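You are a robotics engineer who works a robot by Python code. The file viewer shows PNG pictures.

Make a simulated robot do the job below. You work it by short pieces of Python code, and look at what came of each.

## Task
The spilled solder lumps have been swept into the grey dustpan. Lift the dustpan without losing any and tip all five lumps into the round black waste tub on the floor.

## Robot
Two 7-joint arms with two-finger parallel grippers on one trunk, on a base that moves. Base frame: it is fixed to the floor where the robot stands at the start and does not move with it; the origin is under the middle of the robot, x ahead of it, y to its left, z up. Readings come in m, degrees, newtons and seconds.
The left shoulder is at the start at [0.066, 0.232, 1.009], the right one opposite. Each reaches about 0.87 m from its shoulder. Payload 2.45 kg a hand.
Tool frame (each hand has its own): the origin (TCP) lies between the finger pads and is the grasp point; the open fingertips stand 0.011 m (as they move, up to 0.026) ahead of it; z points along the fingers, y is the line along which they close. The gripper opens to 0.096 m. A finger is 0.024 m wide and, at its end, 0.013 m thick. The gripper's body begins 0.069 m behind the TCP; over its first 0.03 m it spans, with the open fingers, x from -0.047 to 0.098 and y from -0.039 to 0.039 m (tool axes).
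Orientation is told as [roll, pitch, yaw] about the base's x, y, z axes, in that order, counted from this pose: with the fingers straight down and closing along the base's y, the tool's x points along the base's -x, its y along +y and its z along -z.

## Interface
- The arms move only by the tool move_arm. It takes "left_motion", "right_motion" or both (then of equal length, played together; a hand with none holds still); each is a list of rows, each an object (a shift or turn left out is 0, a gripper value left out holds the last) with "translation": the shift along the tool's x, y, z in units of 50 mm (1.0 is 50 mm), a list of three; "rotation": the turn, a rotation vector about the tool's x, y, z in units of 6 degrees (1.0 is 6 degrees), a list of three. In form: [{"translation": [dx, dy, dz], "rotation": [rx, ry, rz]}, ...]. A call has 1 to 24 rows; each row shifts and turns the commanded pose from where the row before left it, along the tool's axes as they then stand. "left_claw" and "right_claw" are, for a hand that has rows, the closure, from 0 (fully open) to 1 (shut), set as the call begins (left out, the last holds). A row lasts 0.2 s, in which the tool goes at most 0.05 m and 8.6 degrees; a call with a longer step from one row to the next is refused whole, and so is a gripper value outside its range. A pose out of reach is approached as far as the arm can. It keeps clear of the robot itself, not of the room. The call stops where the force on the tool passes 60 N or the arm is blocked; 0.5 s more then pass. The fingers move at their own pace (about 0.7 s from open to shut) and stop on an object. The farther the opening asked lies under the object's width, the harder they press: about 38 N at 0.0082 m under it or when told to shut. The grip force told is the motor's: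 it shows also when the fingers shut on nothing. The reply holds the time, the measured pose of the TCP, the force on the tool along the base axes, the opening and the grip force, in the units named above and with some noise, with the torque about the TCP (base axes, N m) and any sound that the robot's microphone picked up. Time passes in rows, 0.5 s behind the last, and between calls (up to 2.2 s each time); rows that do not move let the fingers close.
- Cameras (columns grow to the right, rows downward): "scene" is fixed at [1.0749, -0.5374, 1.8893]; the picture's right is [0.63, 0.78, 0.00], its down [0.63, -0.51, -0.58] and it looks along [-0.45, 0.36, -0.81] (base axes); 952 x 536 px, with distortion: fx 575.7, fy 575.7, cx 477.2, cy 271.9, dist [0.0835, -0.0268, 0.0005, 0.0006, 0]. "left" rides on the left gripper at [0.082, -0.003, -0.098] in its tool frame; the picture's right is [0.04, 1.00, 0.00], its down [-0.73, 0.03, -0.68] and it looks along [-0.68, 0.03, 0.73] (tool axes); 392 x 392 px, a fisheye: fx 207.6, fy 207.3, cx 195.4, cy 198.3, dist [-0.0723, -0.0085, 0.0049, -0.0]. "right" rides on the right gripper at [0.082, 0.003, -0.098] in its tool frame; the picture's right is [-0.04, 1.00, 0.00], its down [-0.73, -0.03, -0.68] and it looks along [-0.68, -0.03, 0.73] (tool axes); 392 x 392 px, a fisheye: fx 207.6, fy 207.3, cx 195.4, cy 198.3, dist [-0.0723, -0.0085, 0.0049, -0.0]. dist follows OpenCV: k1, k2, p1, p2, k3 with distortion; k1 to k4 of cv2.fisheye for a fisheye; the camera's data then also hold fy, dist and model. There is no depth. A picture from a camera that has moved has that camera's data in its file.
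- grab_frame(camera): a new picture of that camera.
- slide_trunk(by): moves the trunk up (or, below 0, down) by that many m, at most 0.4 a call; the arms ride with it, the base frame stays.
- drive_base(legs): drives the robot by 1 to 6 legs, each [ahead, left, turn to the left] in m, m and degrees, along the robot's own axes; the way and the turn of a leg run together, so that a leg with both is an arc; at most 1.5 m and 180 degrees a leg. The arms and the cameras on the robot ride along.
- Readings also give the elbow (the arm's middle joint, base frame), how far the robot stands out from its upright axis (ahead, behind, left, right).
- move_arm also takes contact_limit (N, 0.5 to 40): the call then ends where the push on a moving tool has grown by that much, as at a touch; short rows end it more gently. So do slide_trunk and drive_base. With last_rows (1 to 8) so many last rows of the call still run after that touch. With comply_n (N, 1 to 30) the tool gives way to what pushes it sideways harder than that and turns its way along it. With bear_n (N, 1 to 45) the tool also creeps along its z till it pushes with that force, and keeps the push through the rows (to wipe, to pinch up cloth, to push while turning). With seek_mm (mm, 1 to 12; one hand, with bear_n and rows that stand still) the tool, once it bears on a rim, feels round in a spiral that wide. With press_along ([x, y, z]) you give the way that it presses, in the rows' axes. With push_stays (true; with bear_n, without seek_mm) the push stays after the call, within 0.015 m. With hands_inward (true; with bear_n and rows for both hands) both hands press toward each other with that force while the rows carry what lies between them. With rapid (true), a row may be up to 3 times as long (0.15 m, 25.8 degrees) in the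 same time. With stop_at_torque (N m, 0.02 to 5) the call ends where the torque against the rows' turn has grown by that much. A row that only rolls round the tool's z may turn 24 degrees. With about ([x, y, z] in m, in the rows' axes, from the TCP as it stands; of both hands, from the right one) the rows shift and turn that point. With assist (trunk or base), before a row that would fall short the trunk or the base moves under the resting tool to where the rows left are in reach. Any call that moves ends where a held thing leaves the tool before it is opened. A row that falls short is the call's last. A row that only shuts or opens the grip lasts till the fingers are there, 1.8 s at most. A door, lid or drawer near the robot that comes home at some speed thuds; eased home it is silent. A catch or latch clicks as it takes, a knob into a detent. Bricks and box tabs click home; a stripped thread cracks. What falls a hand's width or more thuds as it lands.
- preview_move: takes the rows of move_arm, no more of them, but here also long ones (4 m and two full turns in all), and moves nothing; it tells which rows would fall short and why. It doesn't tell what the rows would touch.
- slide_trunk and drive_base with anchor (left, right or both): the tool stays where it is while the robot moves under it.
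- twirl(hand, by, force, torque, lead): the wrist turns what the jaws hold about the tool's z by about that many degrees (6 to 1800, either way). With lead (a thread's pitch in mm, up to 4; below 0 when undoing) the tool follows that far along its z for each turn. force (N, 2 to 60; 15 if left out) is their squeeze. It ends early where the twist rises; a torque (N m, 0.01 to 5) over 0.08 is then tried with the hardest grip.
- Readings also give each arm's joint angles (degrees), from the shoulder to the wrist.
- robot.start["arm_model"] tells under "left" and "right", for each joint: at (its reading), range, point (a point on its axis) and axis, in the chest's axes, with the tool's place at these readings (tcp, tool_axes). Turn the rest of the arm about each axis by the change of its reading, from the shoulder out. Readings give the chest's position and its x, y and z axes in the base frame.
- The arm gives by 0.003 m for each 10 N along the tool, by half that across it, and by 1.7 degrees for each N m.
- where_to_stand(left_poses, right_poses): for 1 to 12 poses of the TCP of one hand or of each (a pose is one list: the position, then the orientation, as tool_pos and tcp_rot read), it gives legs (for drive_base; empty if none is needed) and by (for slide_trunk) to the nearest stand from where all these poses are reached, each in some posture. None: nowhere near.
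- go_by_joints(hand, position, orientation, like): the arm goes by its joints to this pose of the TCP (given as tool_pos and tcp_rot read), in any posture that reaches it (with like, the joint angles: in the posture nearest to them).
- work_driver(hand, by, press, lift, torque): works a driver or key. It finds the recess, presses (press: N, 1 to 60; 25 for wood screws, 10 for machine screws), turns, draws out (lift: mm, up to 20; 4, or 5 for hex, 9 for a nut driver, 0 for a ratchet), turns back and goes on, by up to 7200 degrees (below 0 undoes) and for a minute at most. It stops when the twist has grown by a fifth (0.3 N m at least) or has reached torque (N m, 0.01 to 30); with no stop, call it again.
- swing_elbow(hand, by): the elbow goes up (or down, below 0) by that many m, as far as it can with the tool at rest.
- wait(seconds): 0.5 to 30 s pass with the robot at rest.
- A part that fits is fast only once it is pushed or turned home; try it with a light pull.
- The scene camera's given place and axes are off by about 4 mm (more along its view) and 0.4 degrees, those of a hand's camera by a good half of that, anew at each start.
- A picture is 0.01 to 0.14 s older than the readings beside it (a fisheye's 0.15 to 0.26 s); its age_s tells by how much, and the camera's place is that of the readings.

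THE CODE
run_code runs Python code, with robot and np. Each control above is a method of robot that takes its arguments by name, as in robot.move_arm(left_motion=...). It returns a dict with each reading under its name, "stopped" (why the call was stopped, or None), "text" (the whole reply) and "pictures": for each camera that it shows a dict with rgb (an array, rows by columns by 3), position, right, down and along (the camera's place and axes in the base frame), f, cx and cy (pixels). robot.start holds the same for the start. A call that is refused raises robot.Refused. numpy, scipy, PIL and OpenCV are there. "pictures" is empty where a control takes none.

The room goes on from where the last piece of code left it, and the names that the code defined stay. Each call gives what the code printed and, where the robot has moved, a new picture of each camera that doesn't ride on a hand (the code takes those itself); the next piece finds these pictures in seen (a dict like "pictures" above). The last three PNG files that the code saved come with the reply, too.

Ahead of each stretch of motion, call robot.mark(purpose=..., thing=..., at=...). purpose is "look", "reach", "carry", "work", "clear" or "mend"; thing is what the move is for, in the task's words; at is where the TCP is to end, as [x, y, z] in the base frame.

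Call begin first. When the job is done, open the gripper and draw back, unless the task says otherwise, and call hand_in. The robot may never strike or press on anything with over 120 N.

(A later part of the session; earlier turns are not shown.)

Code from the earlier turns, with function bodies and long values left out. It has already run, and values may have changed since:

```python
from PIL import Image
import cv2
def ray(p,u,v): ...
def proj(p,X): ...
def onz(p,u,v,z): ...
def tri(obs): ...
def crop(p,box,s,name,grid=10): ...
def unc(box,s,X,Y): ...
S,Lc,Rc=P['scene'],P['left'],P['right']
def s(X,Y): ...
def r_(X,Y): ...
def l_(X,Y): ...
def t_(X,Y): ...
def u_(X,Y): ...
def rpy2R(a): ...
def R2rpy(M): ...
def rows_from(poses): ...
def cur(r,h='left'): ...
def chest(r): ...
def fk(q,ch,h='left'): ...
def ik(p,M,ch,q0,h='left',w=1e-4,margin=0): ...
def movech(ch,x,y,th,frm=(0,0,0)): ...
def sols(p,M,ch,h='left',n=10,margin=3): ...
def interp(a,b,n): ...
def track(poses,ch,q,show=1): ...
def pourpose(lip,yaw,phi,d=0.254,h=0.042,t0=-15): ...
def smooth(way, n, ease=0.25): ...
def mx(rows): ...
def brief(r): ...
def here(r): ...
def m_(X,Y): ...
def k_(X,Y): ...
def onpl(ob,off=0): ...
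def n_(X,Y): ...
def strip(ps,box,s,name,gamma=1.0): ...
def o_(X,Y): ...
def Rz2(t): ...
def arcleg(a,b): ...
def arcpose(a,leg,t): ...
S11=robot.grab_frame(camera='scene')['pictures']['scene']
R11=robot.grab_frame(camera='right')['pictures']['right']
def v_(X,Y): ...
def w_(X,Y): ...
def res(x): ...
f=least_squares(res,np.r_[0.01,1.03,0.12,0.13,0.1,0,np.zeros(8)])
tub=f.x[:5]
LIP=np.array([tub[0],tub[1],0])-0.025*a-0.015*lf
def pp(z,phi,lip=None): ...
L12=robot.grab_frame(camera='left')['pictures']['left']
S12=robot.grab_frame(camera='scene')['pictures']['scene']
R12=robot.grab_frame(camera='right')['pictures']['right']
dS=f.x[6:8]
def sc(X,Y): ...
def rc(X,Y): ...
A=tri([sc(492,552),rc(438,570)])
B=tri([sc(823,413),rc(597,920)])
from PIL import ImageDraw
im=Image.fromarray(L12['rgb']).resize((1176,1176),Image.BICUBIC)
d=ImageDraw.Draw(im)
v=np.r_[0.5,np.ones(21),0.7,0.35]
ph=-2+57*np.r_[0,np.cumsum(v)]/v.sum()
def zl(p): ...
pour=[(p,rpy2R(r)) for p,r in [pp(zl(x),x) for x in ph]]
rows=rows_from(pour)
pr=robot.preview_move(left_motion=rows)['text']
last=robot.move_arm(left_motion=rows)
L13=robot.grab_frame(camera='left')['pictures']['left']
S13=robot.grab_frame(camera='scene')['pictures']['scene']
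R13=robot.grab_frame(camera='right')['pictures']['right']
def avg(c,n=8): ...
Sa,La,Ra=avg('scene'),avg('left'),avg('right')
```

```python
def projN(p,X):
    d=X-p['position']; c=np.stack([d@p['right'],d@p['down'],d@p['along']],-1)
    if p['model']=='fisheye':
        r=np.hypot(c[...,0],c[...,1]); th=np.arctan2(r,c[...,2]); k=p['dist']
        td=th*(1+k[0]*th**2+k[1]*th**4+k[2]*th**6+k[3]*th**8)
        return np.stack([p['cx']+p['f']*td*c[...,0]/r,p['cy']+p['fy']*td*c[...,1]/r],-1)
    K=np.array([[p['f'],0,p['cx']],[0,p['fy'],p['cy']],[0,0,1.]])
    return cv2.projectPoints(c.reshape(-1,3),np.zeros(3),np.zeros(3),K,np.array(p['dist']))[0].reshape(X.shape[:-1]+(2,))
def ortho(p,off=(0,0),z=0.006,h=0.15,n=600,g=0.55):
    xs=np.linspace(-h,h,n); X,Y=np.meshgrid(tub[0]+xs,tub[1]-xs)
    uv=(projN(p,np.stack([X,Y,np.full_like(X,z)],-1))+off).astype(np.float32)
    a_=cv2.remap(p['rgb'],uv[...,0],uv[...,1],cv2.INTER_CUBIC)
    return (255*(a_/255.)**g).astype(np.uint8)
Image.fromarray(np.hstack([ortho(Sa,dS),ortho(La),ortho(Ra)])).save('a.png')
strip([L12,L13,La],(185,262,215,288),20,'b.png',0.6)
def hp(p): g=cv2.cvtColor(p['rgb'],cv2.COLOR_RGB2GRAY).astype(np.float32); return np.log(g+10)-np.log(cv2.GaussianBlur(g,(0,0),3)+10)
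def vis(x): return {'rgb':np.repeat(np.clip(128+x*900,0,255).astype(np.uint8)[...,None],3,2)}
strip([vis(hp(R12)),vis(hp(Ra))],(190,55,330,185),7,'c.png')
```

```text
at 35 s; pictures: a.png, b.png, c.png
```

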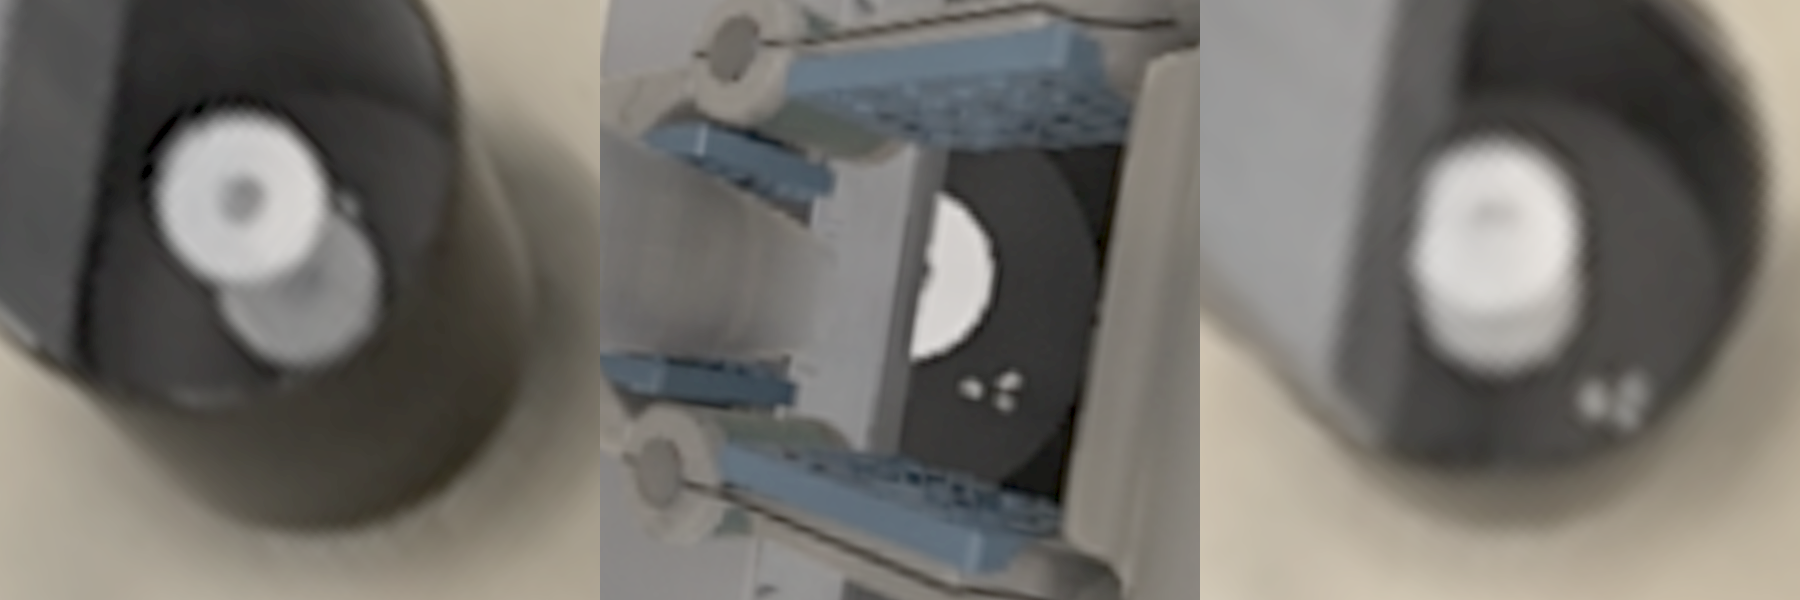

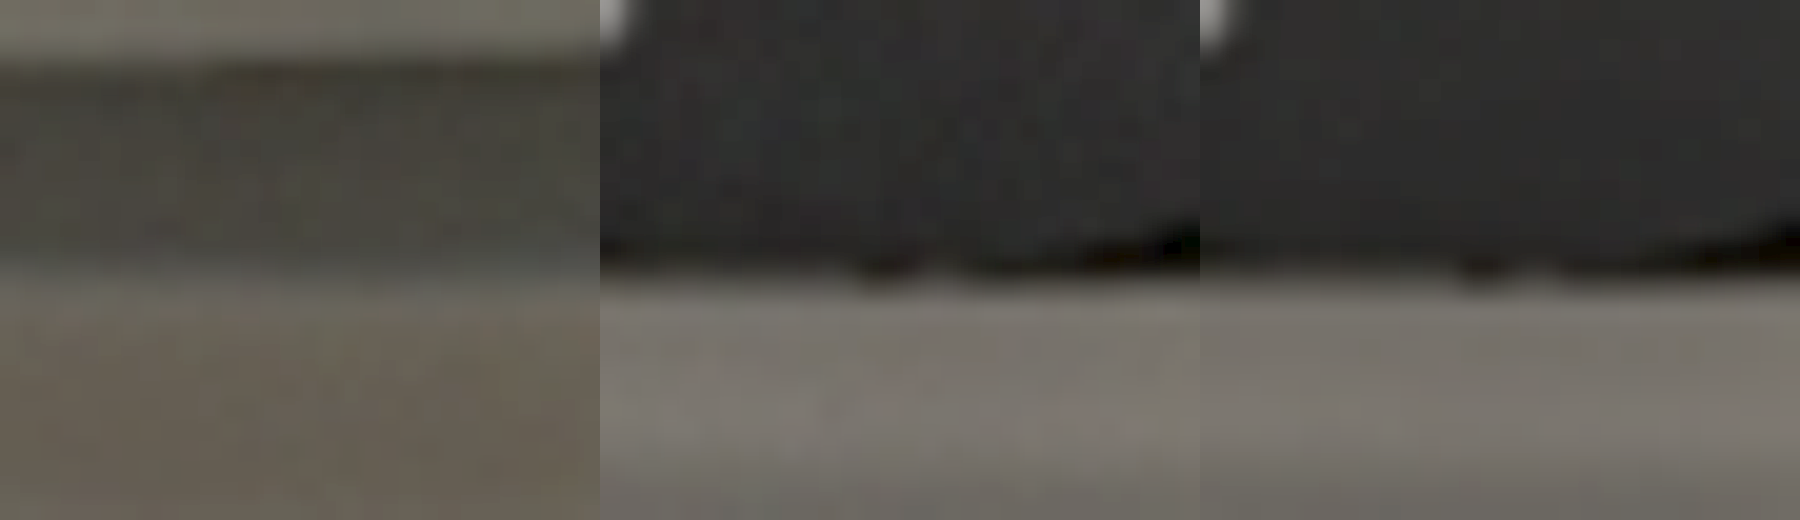

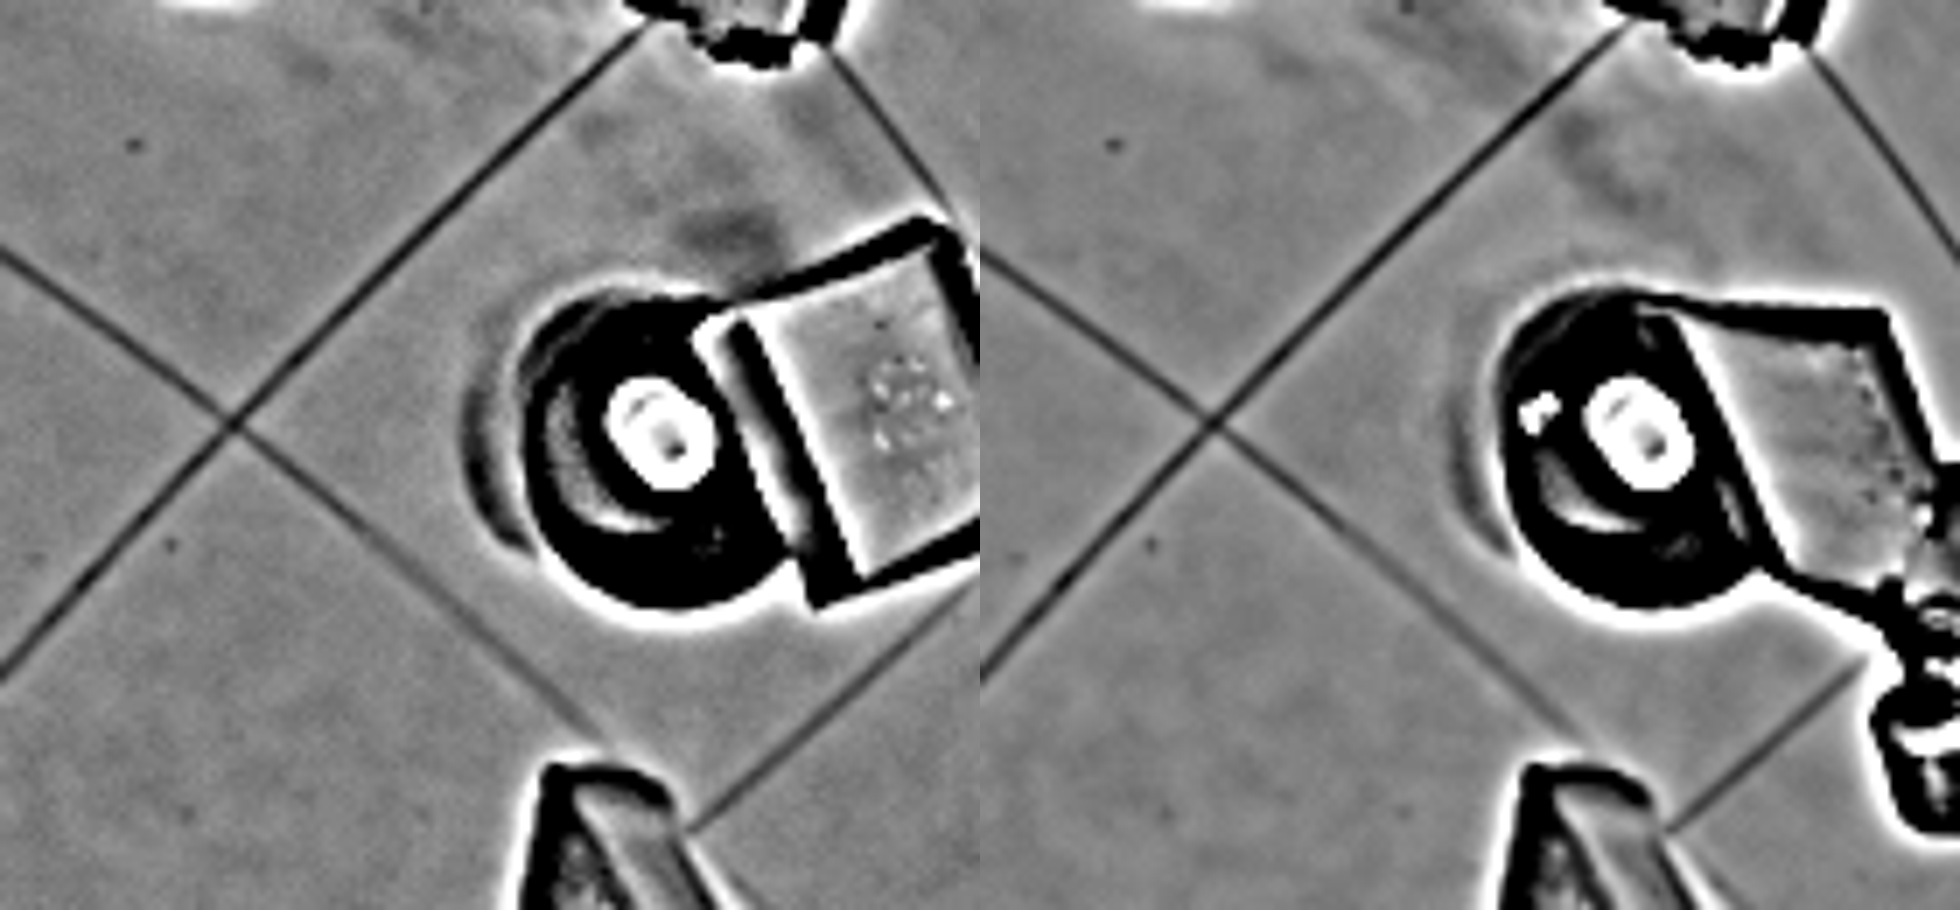

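```python
pl,Ml=cur(last)
def camat(p,rpy):
    M=rpy2R(rpy); Q=M@Ml.T; c=dict(La); c['position']=np.array(p)+Q@(La['position']-pl)
    for k in ['right','down','along']: c[k]=Q@La[k]
    return c
tg=np.array([[0.025,1.08,0.005],[0,1.10,0.005],[-0.04,1.09,0.005],[0,1.047,0.05],[0.055,0.983,0.005]])
for p,rp in [((-0.07,1.17,0.52),(0,12,0)),((-0.09,1.15,0.52),(0,12,5)),((-0.10,1.14,0.5),(0,10,10)),((-0.05,1.19,0.55),(0,10,-5)),((0.05,1.06,0.9),(0,-17,-17)),((0.08,1.08,0.95),(0,-17,-19))]:
    c=camat(p,rp); print(p,rp,c['position'],projN(c,tg).round(0).tolist())
    q,e=ik(np.array(p),rpy2R(rp),chest(last),np.array(last['left_joint angles']),w=1e-3,margin=4); print('   ',round(e,4),q.round(0))
```

```text
(-0.07, 1.17, 0.52) (0, 12, 0) [-0.13    1.165   0.6315] [[164.0, 138.0], [170.0, 130.0], [167.0, 117.0], [151.0, 133.0], [135.0, 147.0]]
    0.0 [ 113.   39. -101.   73.   87.  -85.  -10.]
(-0.09, 1.15, 0.52) (0, 12, 5) [-0.1493  1.1398  0.6315] [[167.0, 142.0], [174.0, 135.0], [172.0, 122.0], [155.0, 137.0], [137.0, 148.0]]
    0.0 [ 113.   43. -101.   80.   87.  -85.   -2.]
(-0.1, 1.14, 0.5) (0, 10, 10) [-0.162   1.124   0.6093] [[166.0, 139.0], [174.0, 132.0], [173.0, 119.0], [154.0, 133.0], [135.0, 143.0]]
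    0.0 [ 111.   46. -101.   84.   86.  -81.    4.]
(-0.05, 1.19, 0.55) (0, 10, -5) [-0.114   1.1906  0.6593] [[161.0, 127.0], [167.0, 119.0], [163.0, 107.0], [148.0, 123.0], [134.0, 138.0]]
    0.0 [ 115.   37. -100.   68.   88.  -86.  -19.]
(0.05, 1.06, 0.9) (0, -17, -17) [-0.0533  1.0864  0.9684] [[201.0, 13.0], [204.0, 8.0], [200.0, 2.0], [192.0, 11.0], [181.0, 23.0]]
    0.0 [138.  33. -77.  77. 105. -99. -13.]
(0.08, 1.08, 0.95) (0, -17, -19) [-0.0223  1.11    1.0184] [[195.0, 9.0], [197.0, 4.0], [192.0, -1.0], [185.0, 7.0], [176.0, 18.0]]
    0.0 [ 143.   23.  -78.   56.  105. -104.  -24.]
at 35 s; pictures: none, as the robot has not moved
```

```python
W1=(np.array([-0.07,1.165,0.50]),np.array([0,8,-2.]))
print(projN(camat(*W1),tg).round(0).tolist())
rows=rows_from(smooth([(pour[-1][0],R2rpy(pour[-1][1])),W1],8,0.35)); pr=robot.preview_move(left_motion=rows)['text']; print(mx(rows),pr)
assert 'every row' in pr
robot.mark(purpose='carry',thing='empty grey dustpan',at=W1[0].tolist())
last=robot.move_arm(left_motion=rows)
brief(last)
Sb,Lb,Rb=avg('scene'),avg('left'),avg('right')
strip([Lb],(95,70,205,180),10,'a.png',0.6)
Image.fromarray(np.hstack([ortho(Sb,dS),ortho(Lb),ortho(Rb)])).save('b.png')
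crop(Sb,(560,0,760,220),5,'c.png',20)
```

```text
[[166.0, 129.0], [172.0, 121.0], [169.0, 108.0], [152.0, 125.0], [136.0, 139.0]]
(np.float64(0.038114904620661666), np.float64(5.954311843658912)) every row is in reach
stopped None
clock 38.1
left_tool_pos [-0.0697, 1.165, 0.5007]
left_tcp_rot [-0.3, 8.1, -2.3]
left_force [-0.8, -0.6, -2.7]
left_ft_torque [0.02, 0.27, -0.01]
left_finger_gap 0.0219
left_gripper_force 37.0
left_joint angles [111.9, 41.2, -101.9, 76.3, 86.5, -79.6, -10.8]
left_elbow [-0.3384, 1.0859, 0.808]
robot x, y, heading [-0.3069, 0.4984, 45.2]
chest position [-0.2289, 0.5744, 0.8603]
["left joints allow a turn about the tool's z of: [160.0, -180.0]"]
at 38 s; pictures: scene, a.png, b.png, c.png
```

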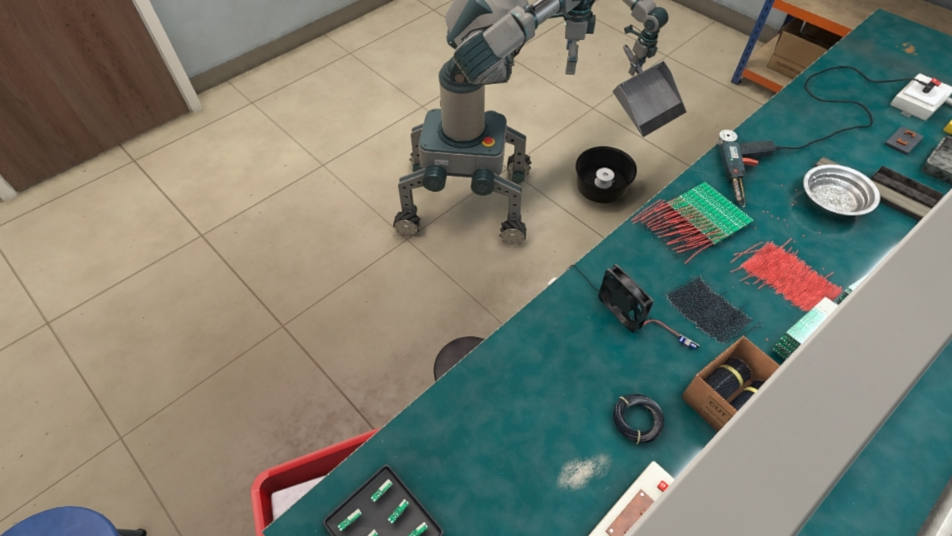

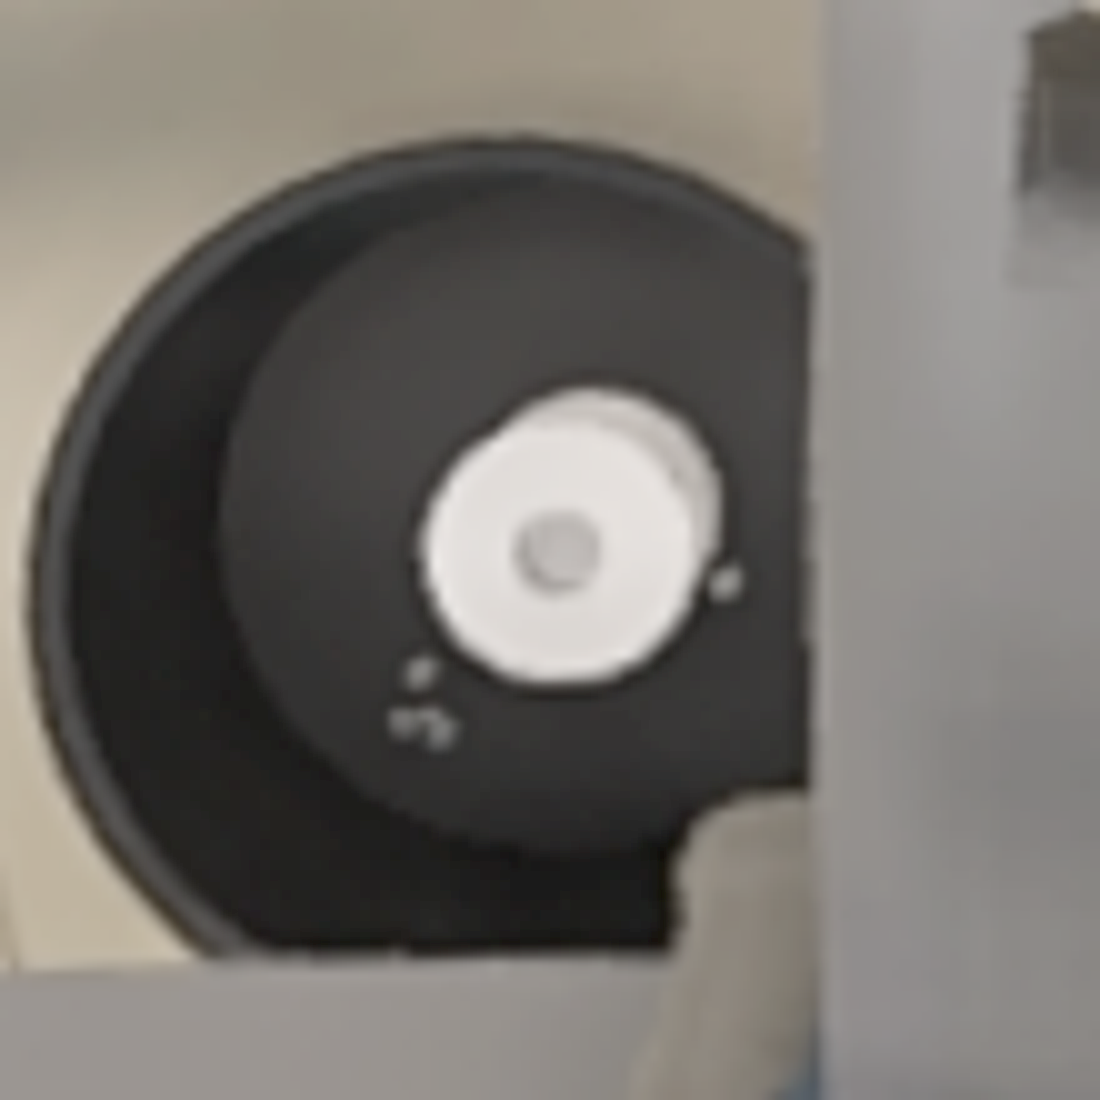

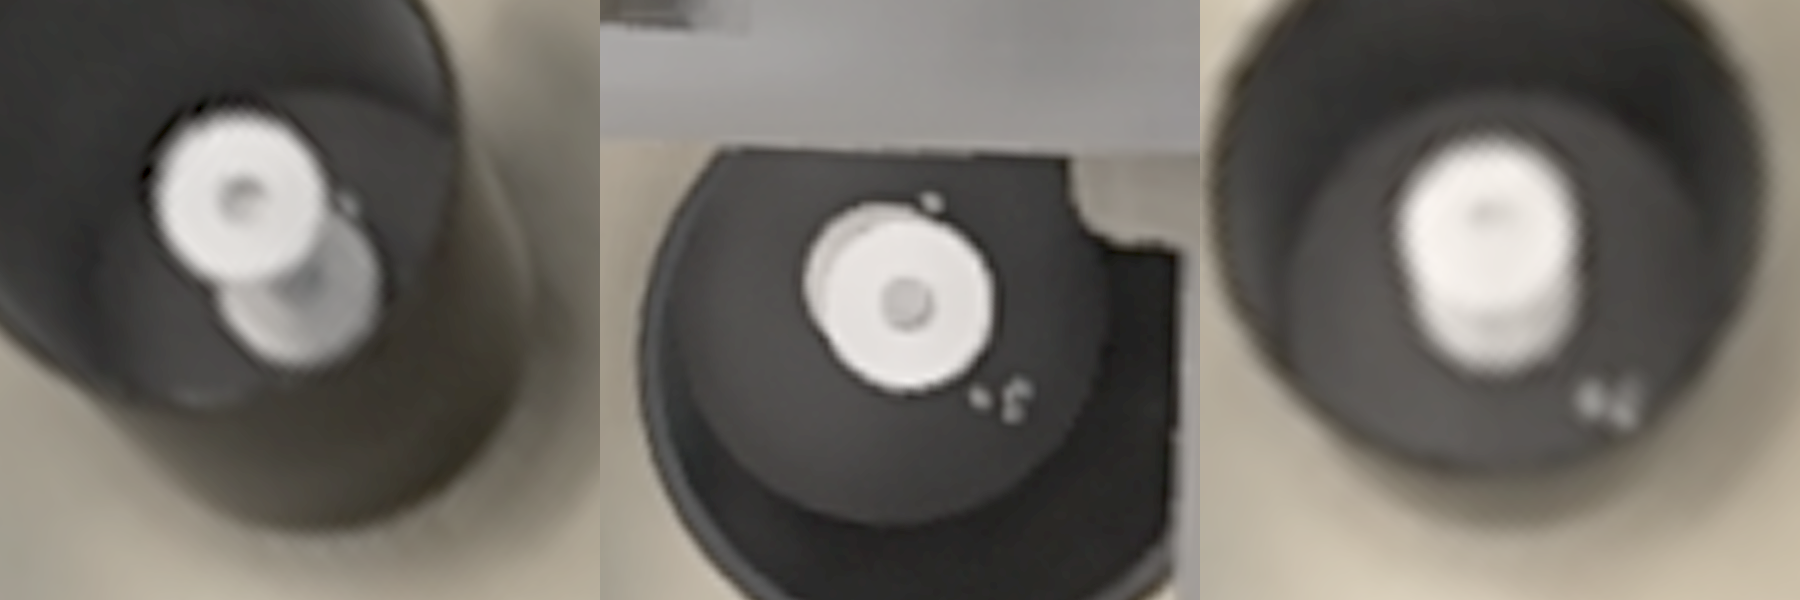

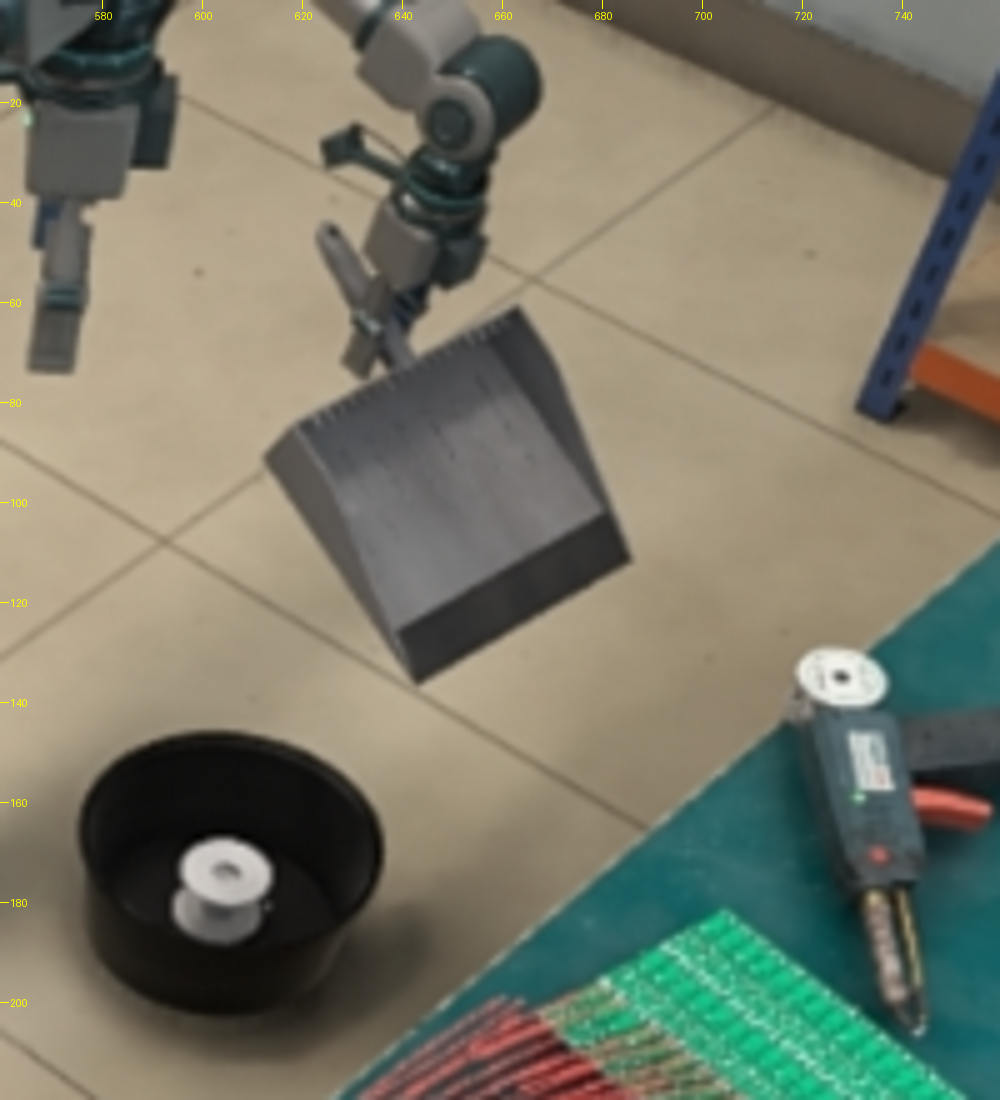

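```python
def avgf(c,n=24):
    ps=[robot.grab_frame(camera=c)['pictures'][c] for _ in range(n)]
    p=dict(ps[-1]); p['f32']=np.mean([q['rgb'] for q in ps],0).astype(np.float32); p['rgb']=p['f32'].round().astype(np.uint8); return p
Sb,Lb,Rb=avgf('scene'),avgf('left'),avgf('right')
def enh(p,box,s,lo=None,hi=None):
    a_=p.get('f32',p['rgb']).astype(np.float32)[box[1]:box[3],box[0]:box[2]]
    a_=cv2.resize(a_,None,fx=s,fy=s,interpolation=cv2.INTER_LANCZOS4)
    lo=a_.min() if lo is None else lo; hi=a_.max() if hi is None else hi
    return np.clip((a_-lo)/(hi-lo)*255,0,255).astype(np.uint8)
Image.fromarray(np.vstack([np.hstack([enh(p,(590,162,618,192),20) for p in [S,S11,Sb]]),np.hstack([enh(p,(266,103,294,129),20) for p in [R11,R12,Rb]])])).save('a.png')
Image.fromarray(np.vstack([np.hstack([enh(Lb,(132,104,172,144),15,110),enh(Lb,(128,130,148,150),30,None,110),enh(La,(172,249,192,269),30,None,150)])])).save('b.png')
Image.fromarray(enh(Lb,(0,0,392,392),3,40,230)).save('c.png')
```

```text
at 38 s; pictures: a.png, b.png, c.png
```

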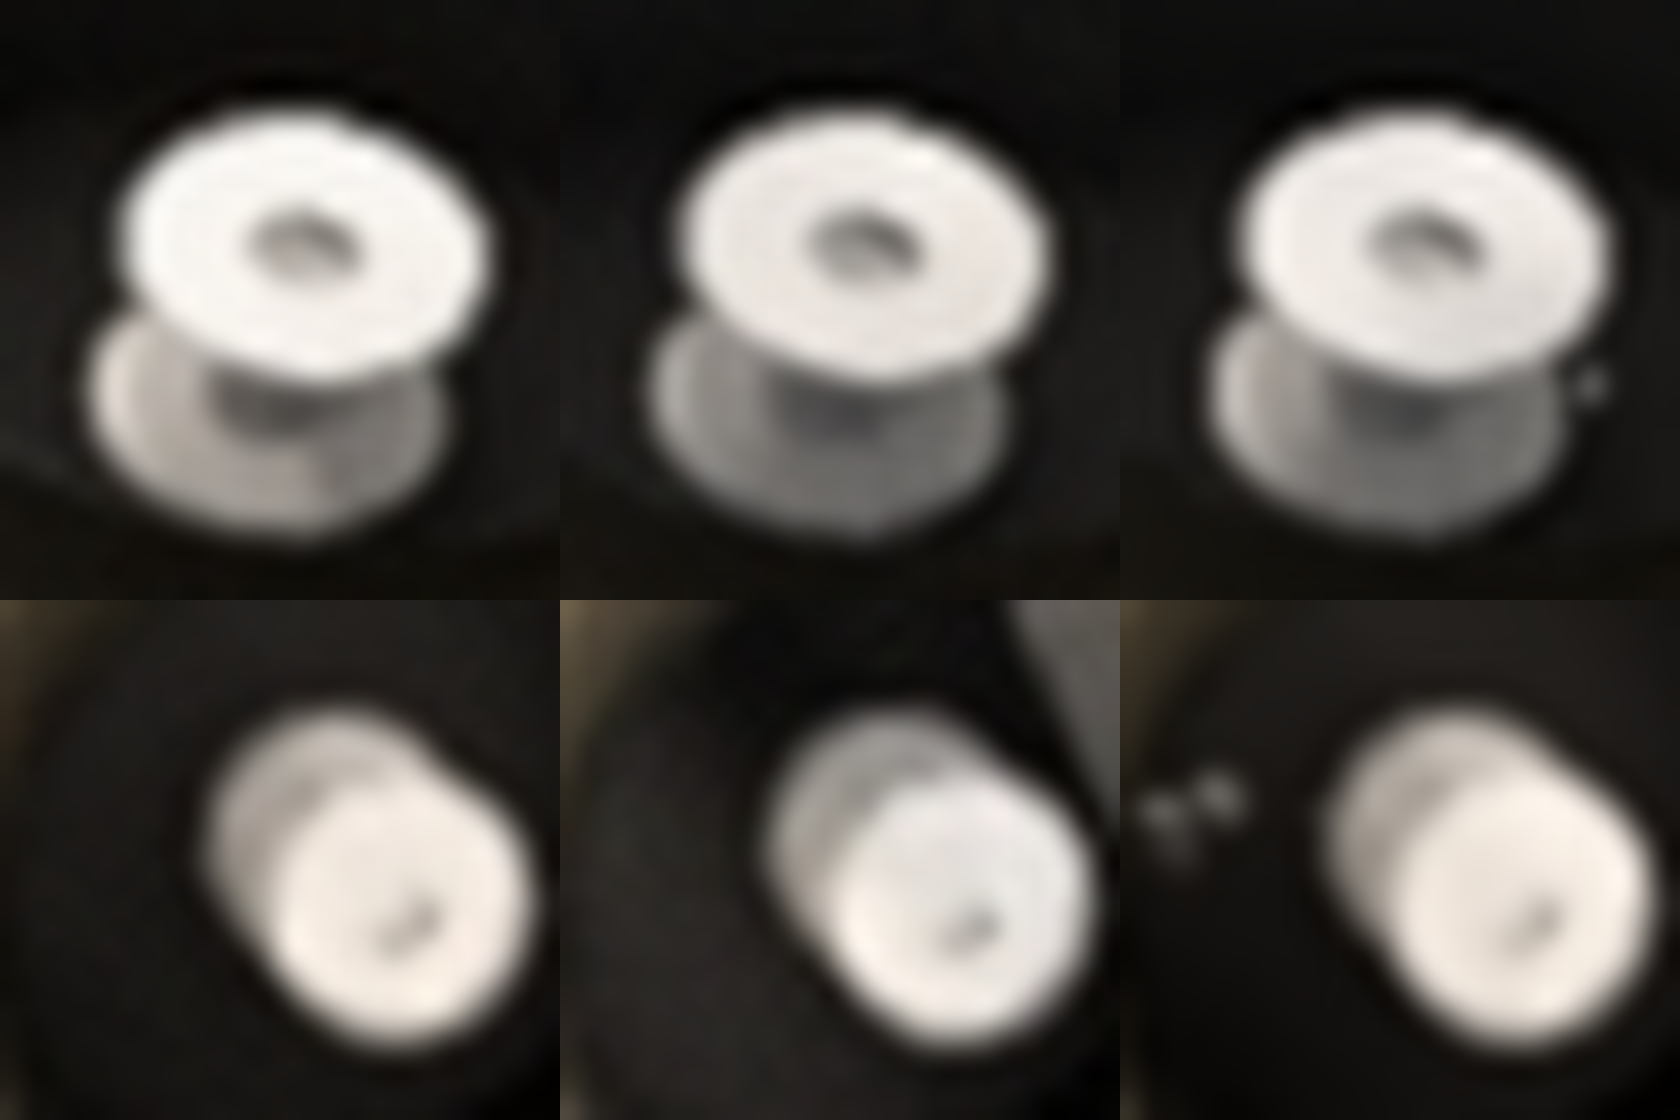

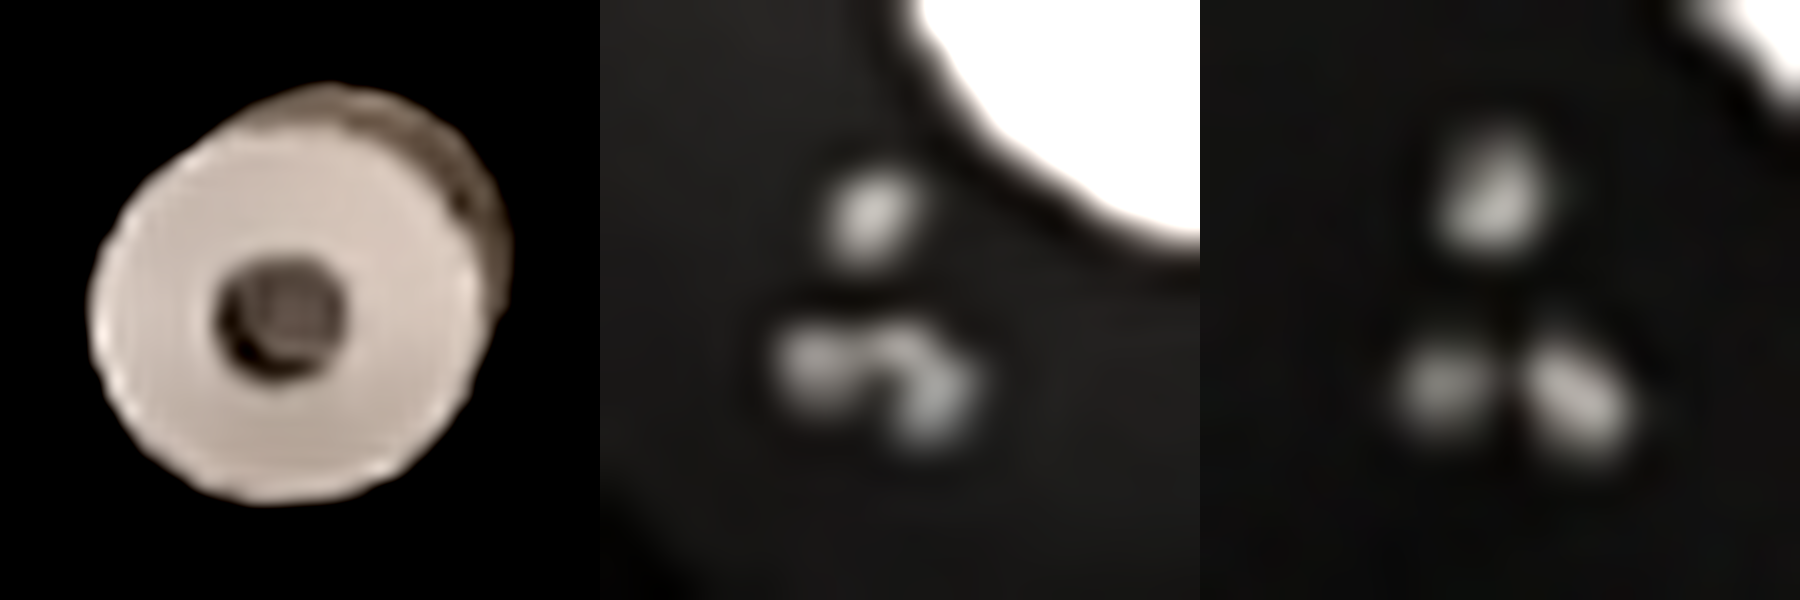

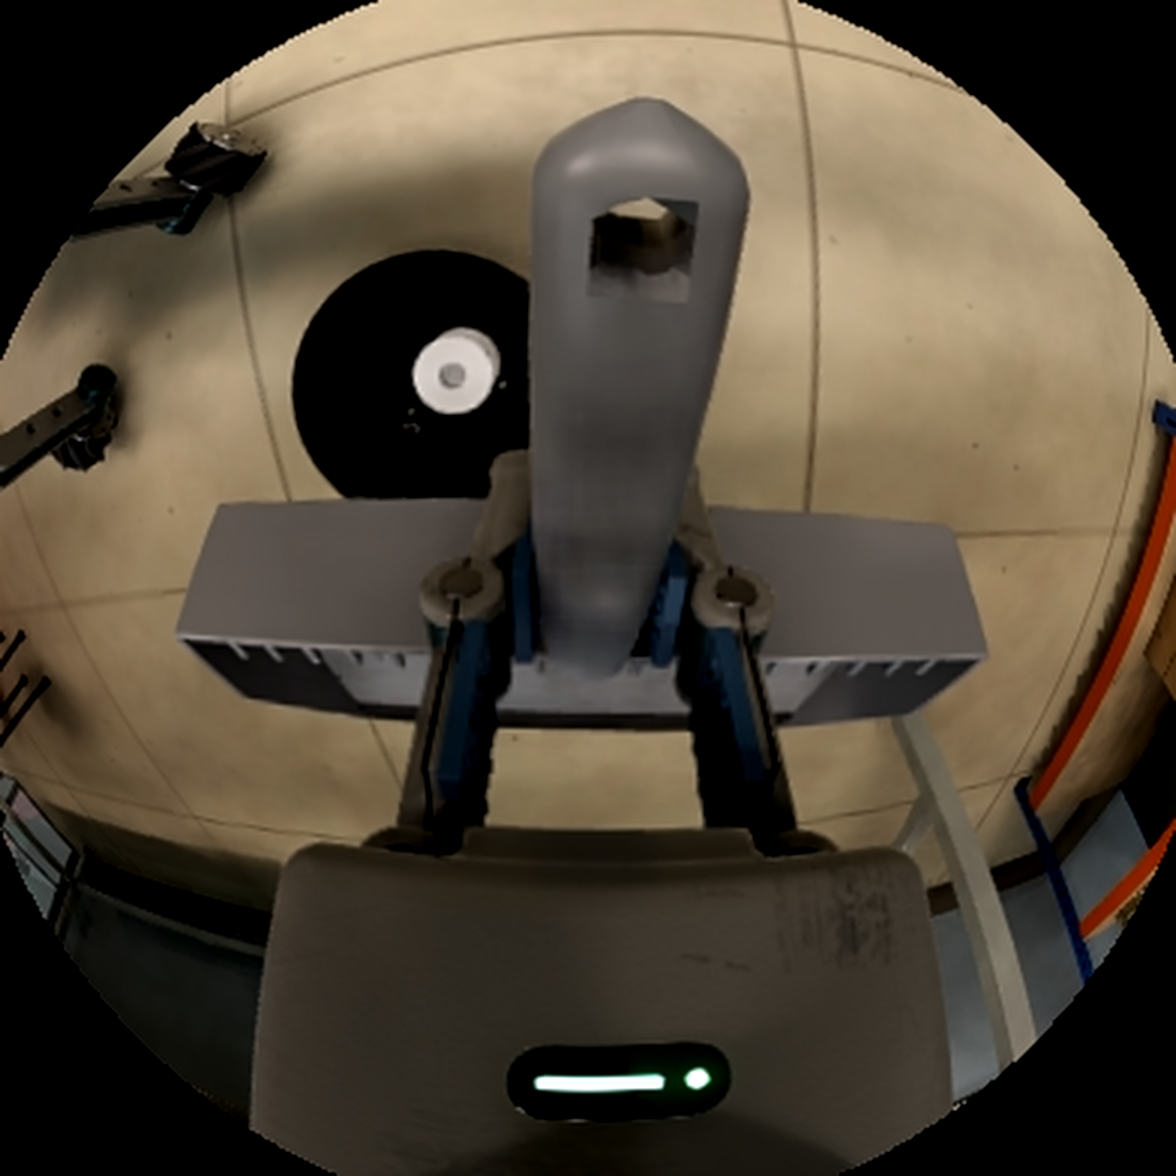

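```python
def F(p): return p.get('f32',p['rgb']).astype(np.float32)
def ndiff(pa,pb,box,sig=3):
    A,B=F(pa).mean(2),F(pb).mean(2)
    x0,y0,x1,y1=box
    A=A[y0:y1,x0:x1].copy();B=B[y0:y1,x0:x1].copy()
    W=np.eye(2,3,dtype=np.float32)
    try:
        _,W=cv2.findTransformECC(A,B,W,cv2.MOTION_TRANSLATION,(3,100,1e-6),None,1)
    except Exception as e: print('ecc fail')
    print(W[:,2])
    if np.abs(W[:,2]).max()>1.2: W=np.eye(2,3,dtype=np.float32)
    B=cv2.warpAffine(B,W,(A.shape[1],A.shape[0]),flags=cv2.INTER_CUBIC+cv2.WARP_INVERSE_MAP,borderMode=cv2.BORDER_REFLECT)
    D=np.log(np.maximum(B,0)+25)-np.log(A+25); return D-cv2.GaussianBlur(D,(0,0),sig)
def show(D,s,k): return cv2.resize(np.clip(128+k*D,0,255).astype(np.uint8),None,fx=s,fy=s,interpolation=cv2.INTER_CUBIC)
Image.fromarray(np.hstack([show(ndiff(S11,Sb,(574,145,638,205)),14,700),show(ndiff(R11,Rb,(255,88,315,148)),14,700)])).save('a.png')
Image.fromarray(show(ndiff(S11,Sb,(520,90,720,260)),6,1500)).save('b.png')
Image.fromarray(show(ndiff(R11,Rb,(170,60,330,190)),8,1500)).save('c.png')
```

```text
[-0.0137 -0.0606]
[0.1857 0.0983]
[-0.02    0.0506]
[ 0.1716 -0.02  ]
at 38 s; pictures: a.png, b.png, c.png
```

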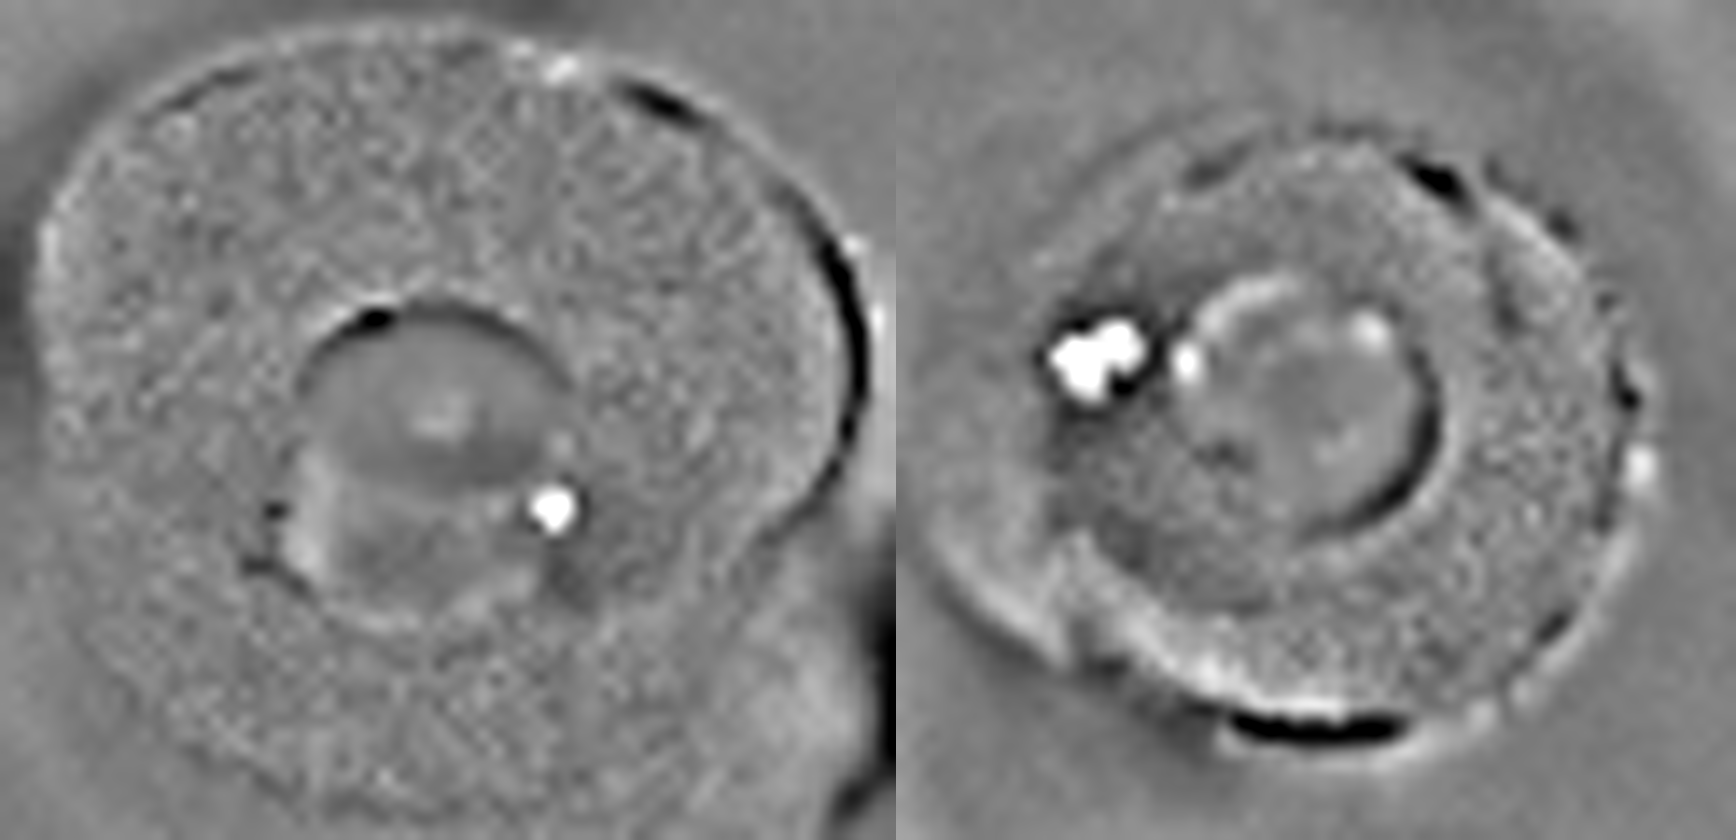

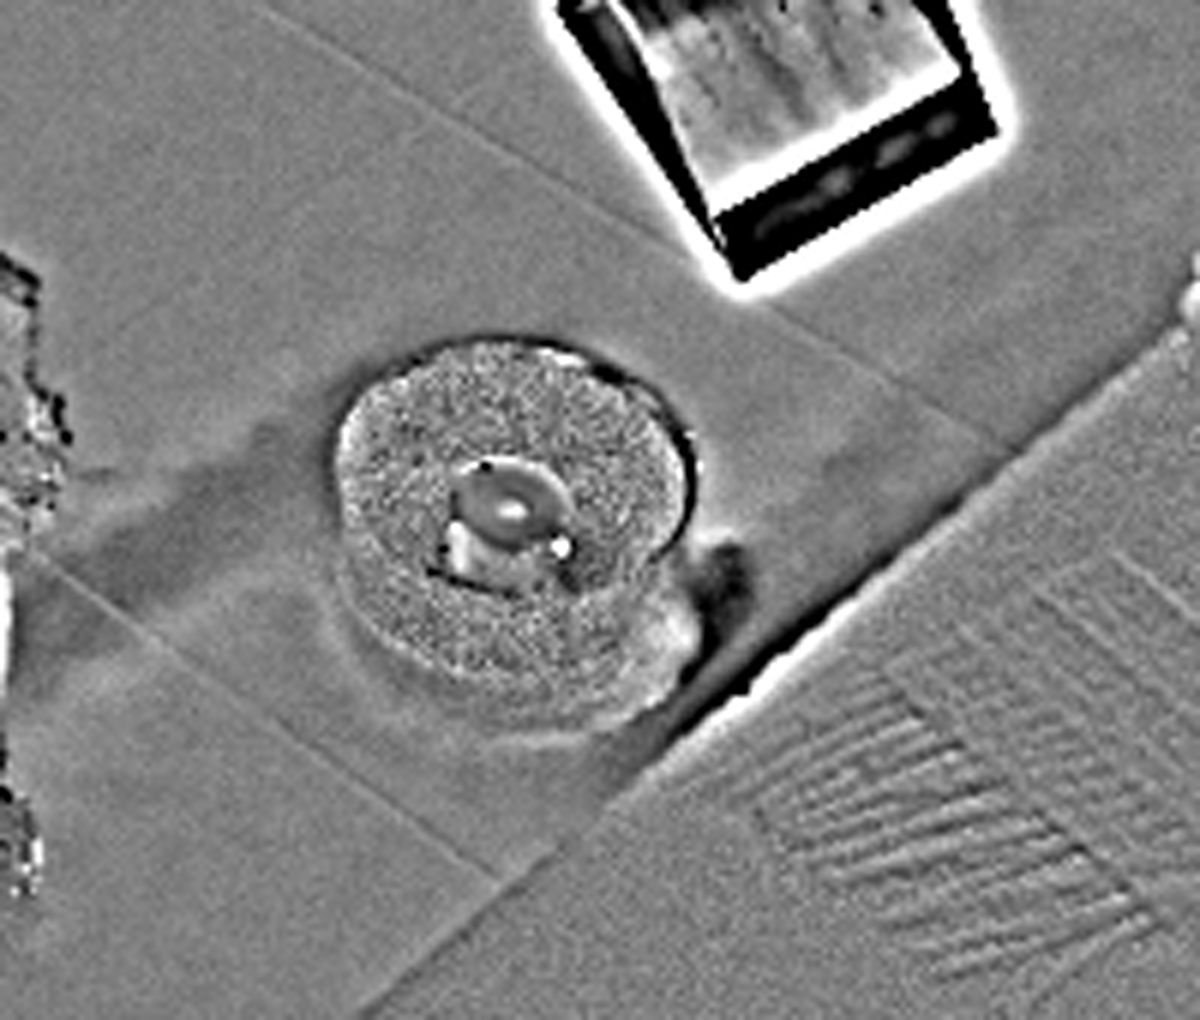

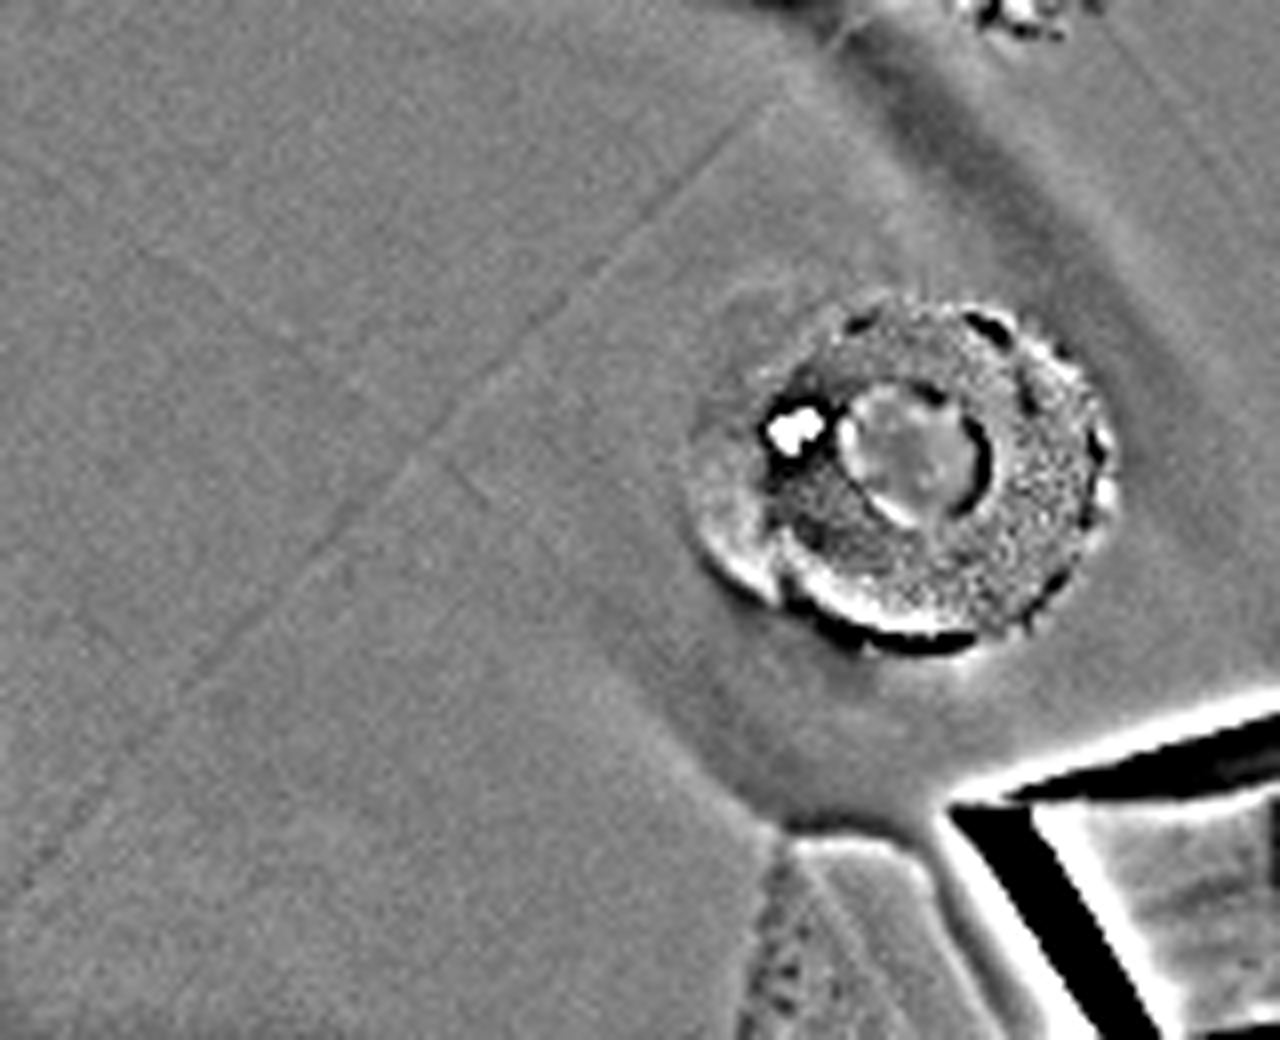

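```python
W2=(np.array([0.045,1.05,0.965]),np.array([0,-14,-18.]))
print(projN(camat(*W2),np.r_[tg,[[0,1.13,0],[0,1.2,0]]]).round(0).tolist())
rows=rows_from(smooth([W1,(np.array([-0.012,1.108,0.73]),np.array([0,-7,-10])),W2],15,0.25)); pr=robot.preview_move(left_motion=rows)['text']; print(mx(rows),pr)
assert 'every row' in pr
robot.mark(purpose='carry',thing='empty grey dustpan',at=W2[0].tolist())
last=robot.move_arm(left_motion=rows)
brief(last)
Sc,Ld,Rd=avgf('scene'),avgf('left'),avgf('right')
strip([Ld],(140,0,260,60),14,'a.png',0.6)
Image.fromarray(np.hstack([ortho(Sc,dS,h=.2),ortho(Ld,h=.2),ortho(Rd,h=.2)])).save('b.png')
Image.fromarray(np.hstack([show(ndiff(S11,Sc,(574,145,638,205)),14,900),show(ndiff(R11,Rd,(255,88,315,148)),14,900)])).save('c.png')
```

```text
[[203.0, 21.0], [205.0, 16.0], [201.0, 10.0], [194.0, 19.0], [184.0, 30.0], [212.0, 15.0], [226.0, 13.0]]
(np.float64(0.043724436931900396), np.float64(3.16300810161503)) every row is in reach
stopped None
clock 42.1
left_tool_pos [0.0448, 1.0488, 0.9646]
left_tcp_rot [0.0, -14.0, -17.8]
left_force [0.1, 0.1, -2.2]
left_ft_torque [0.12, 0.28, -0.01]
left_finger_gap 0.0219
left_gripper_force 37.9
left_joint angles [147.5, 27.1, -80.5, 66.9, 110.1, -105.7, -15.4]
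left_elbow [-0.2796, 1.0368, 1.008]
robot x, y, heading [-0.3069, 0.4984, 45.2]
chest position [-0.2294, 0.573, 0.861]
["left joints allow a turn about the tool's z of: [150.0, -200.0]"]
[0.019  0.0188]
[ 0.0538 -0.0297]
at 42 s; pictures: scene, a.png, b.png, c.png
```

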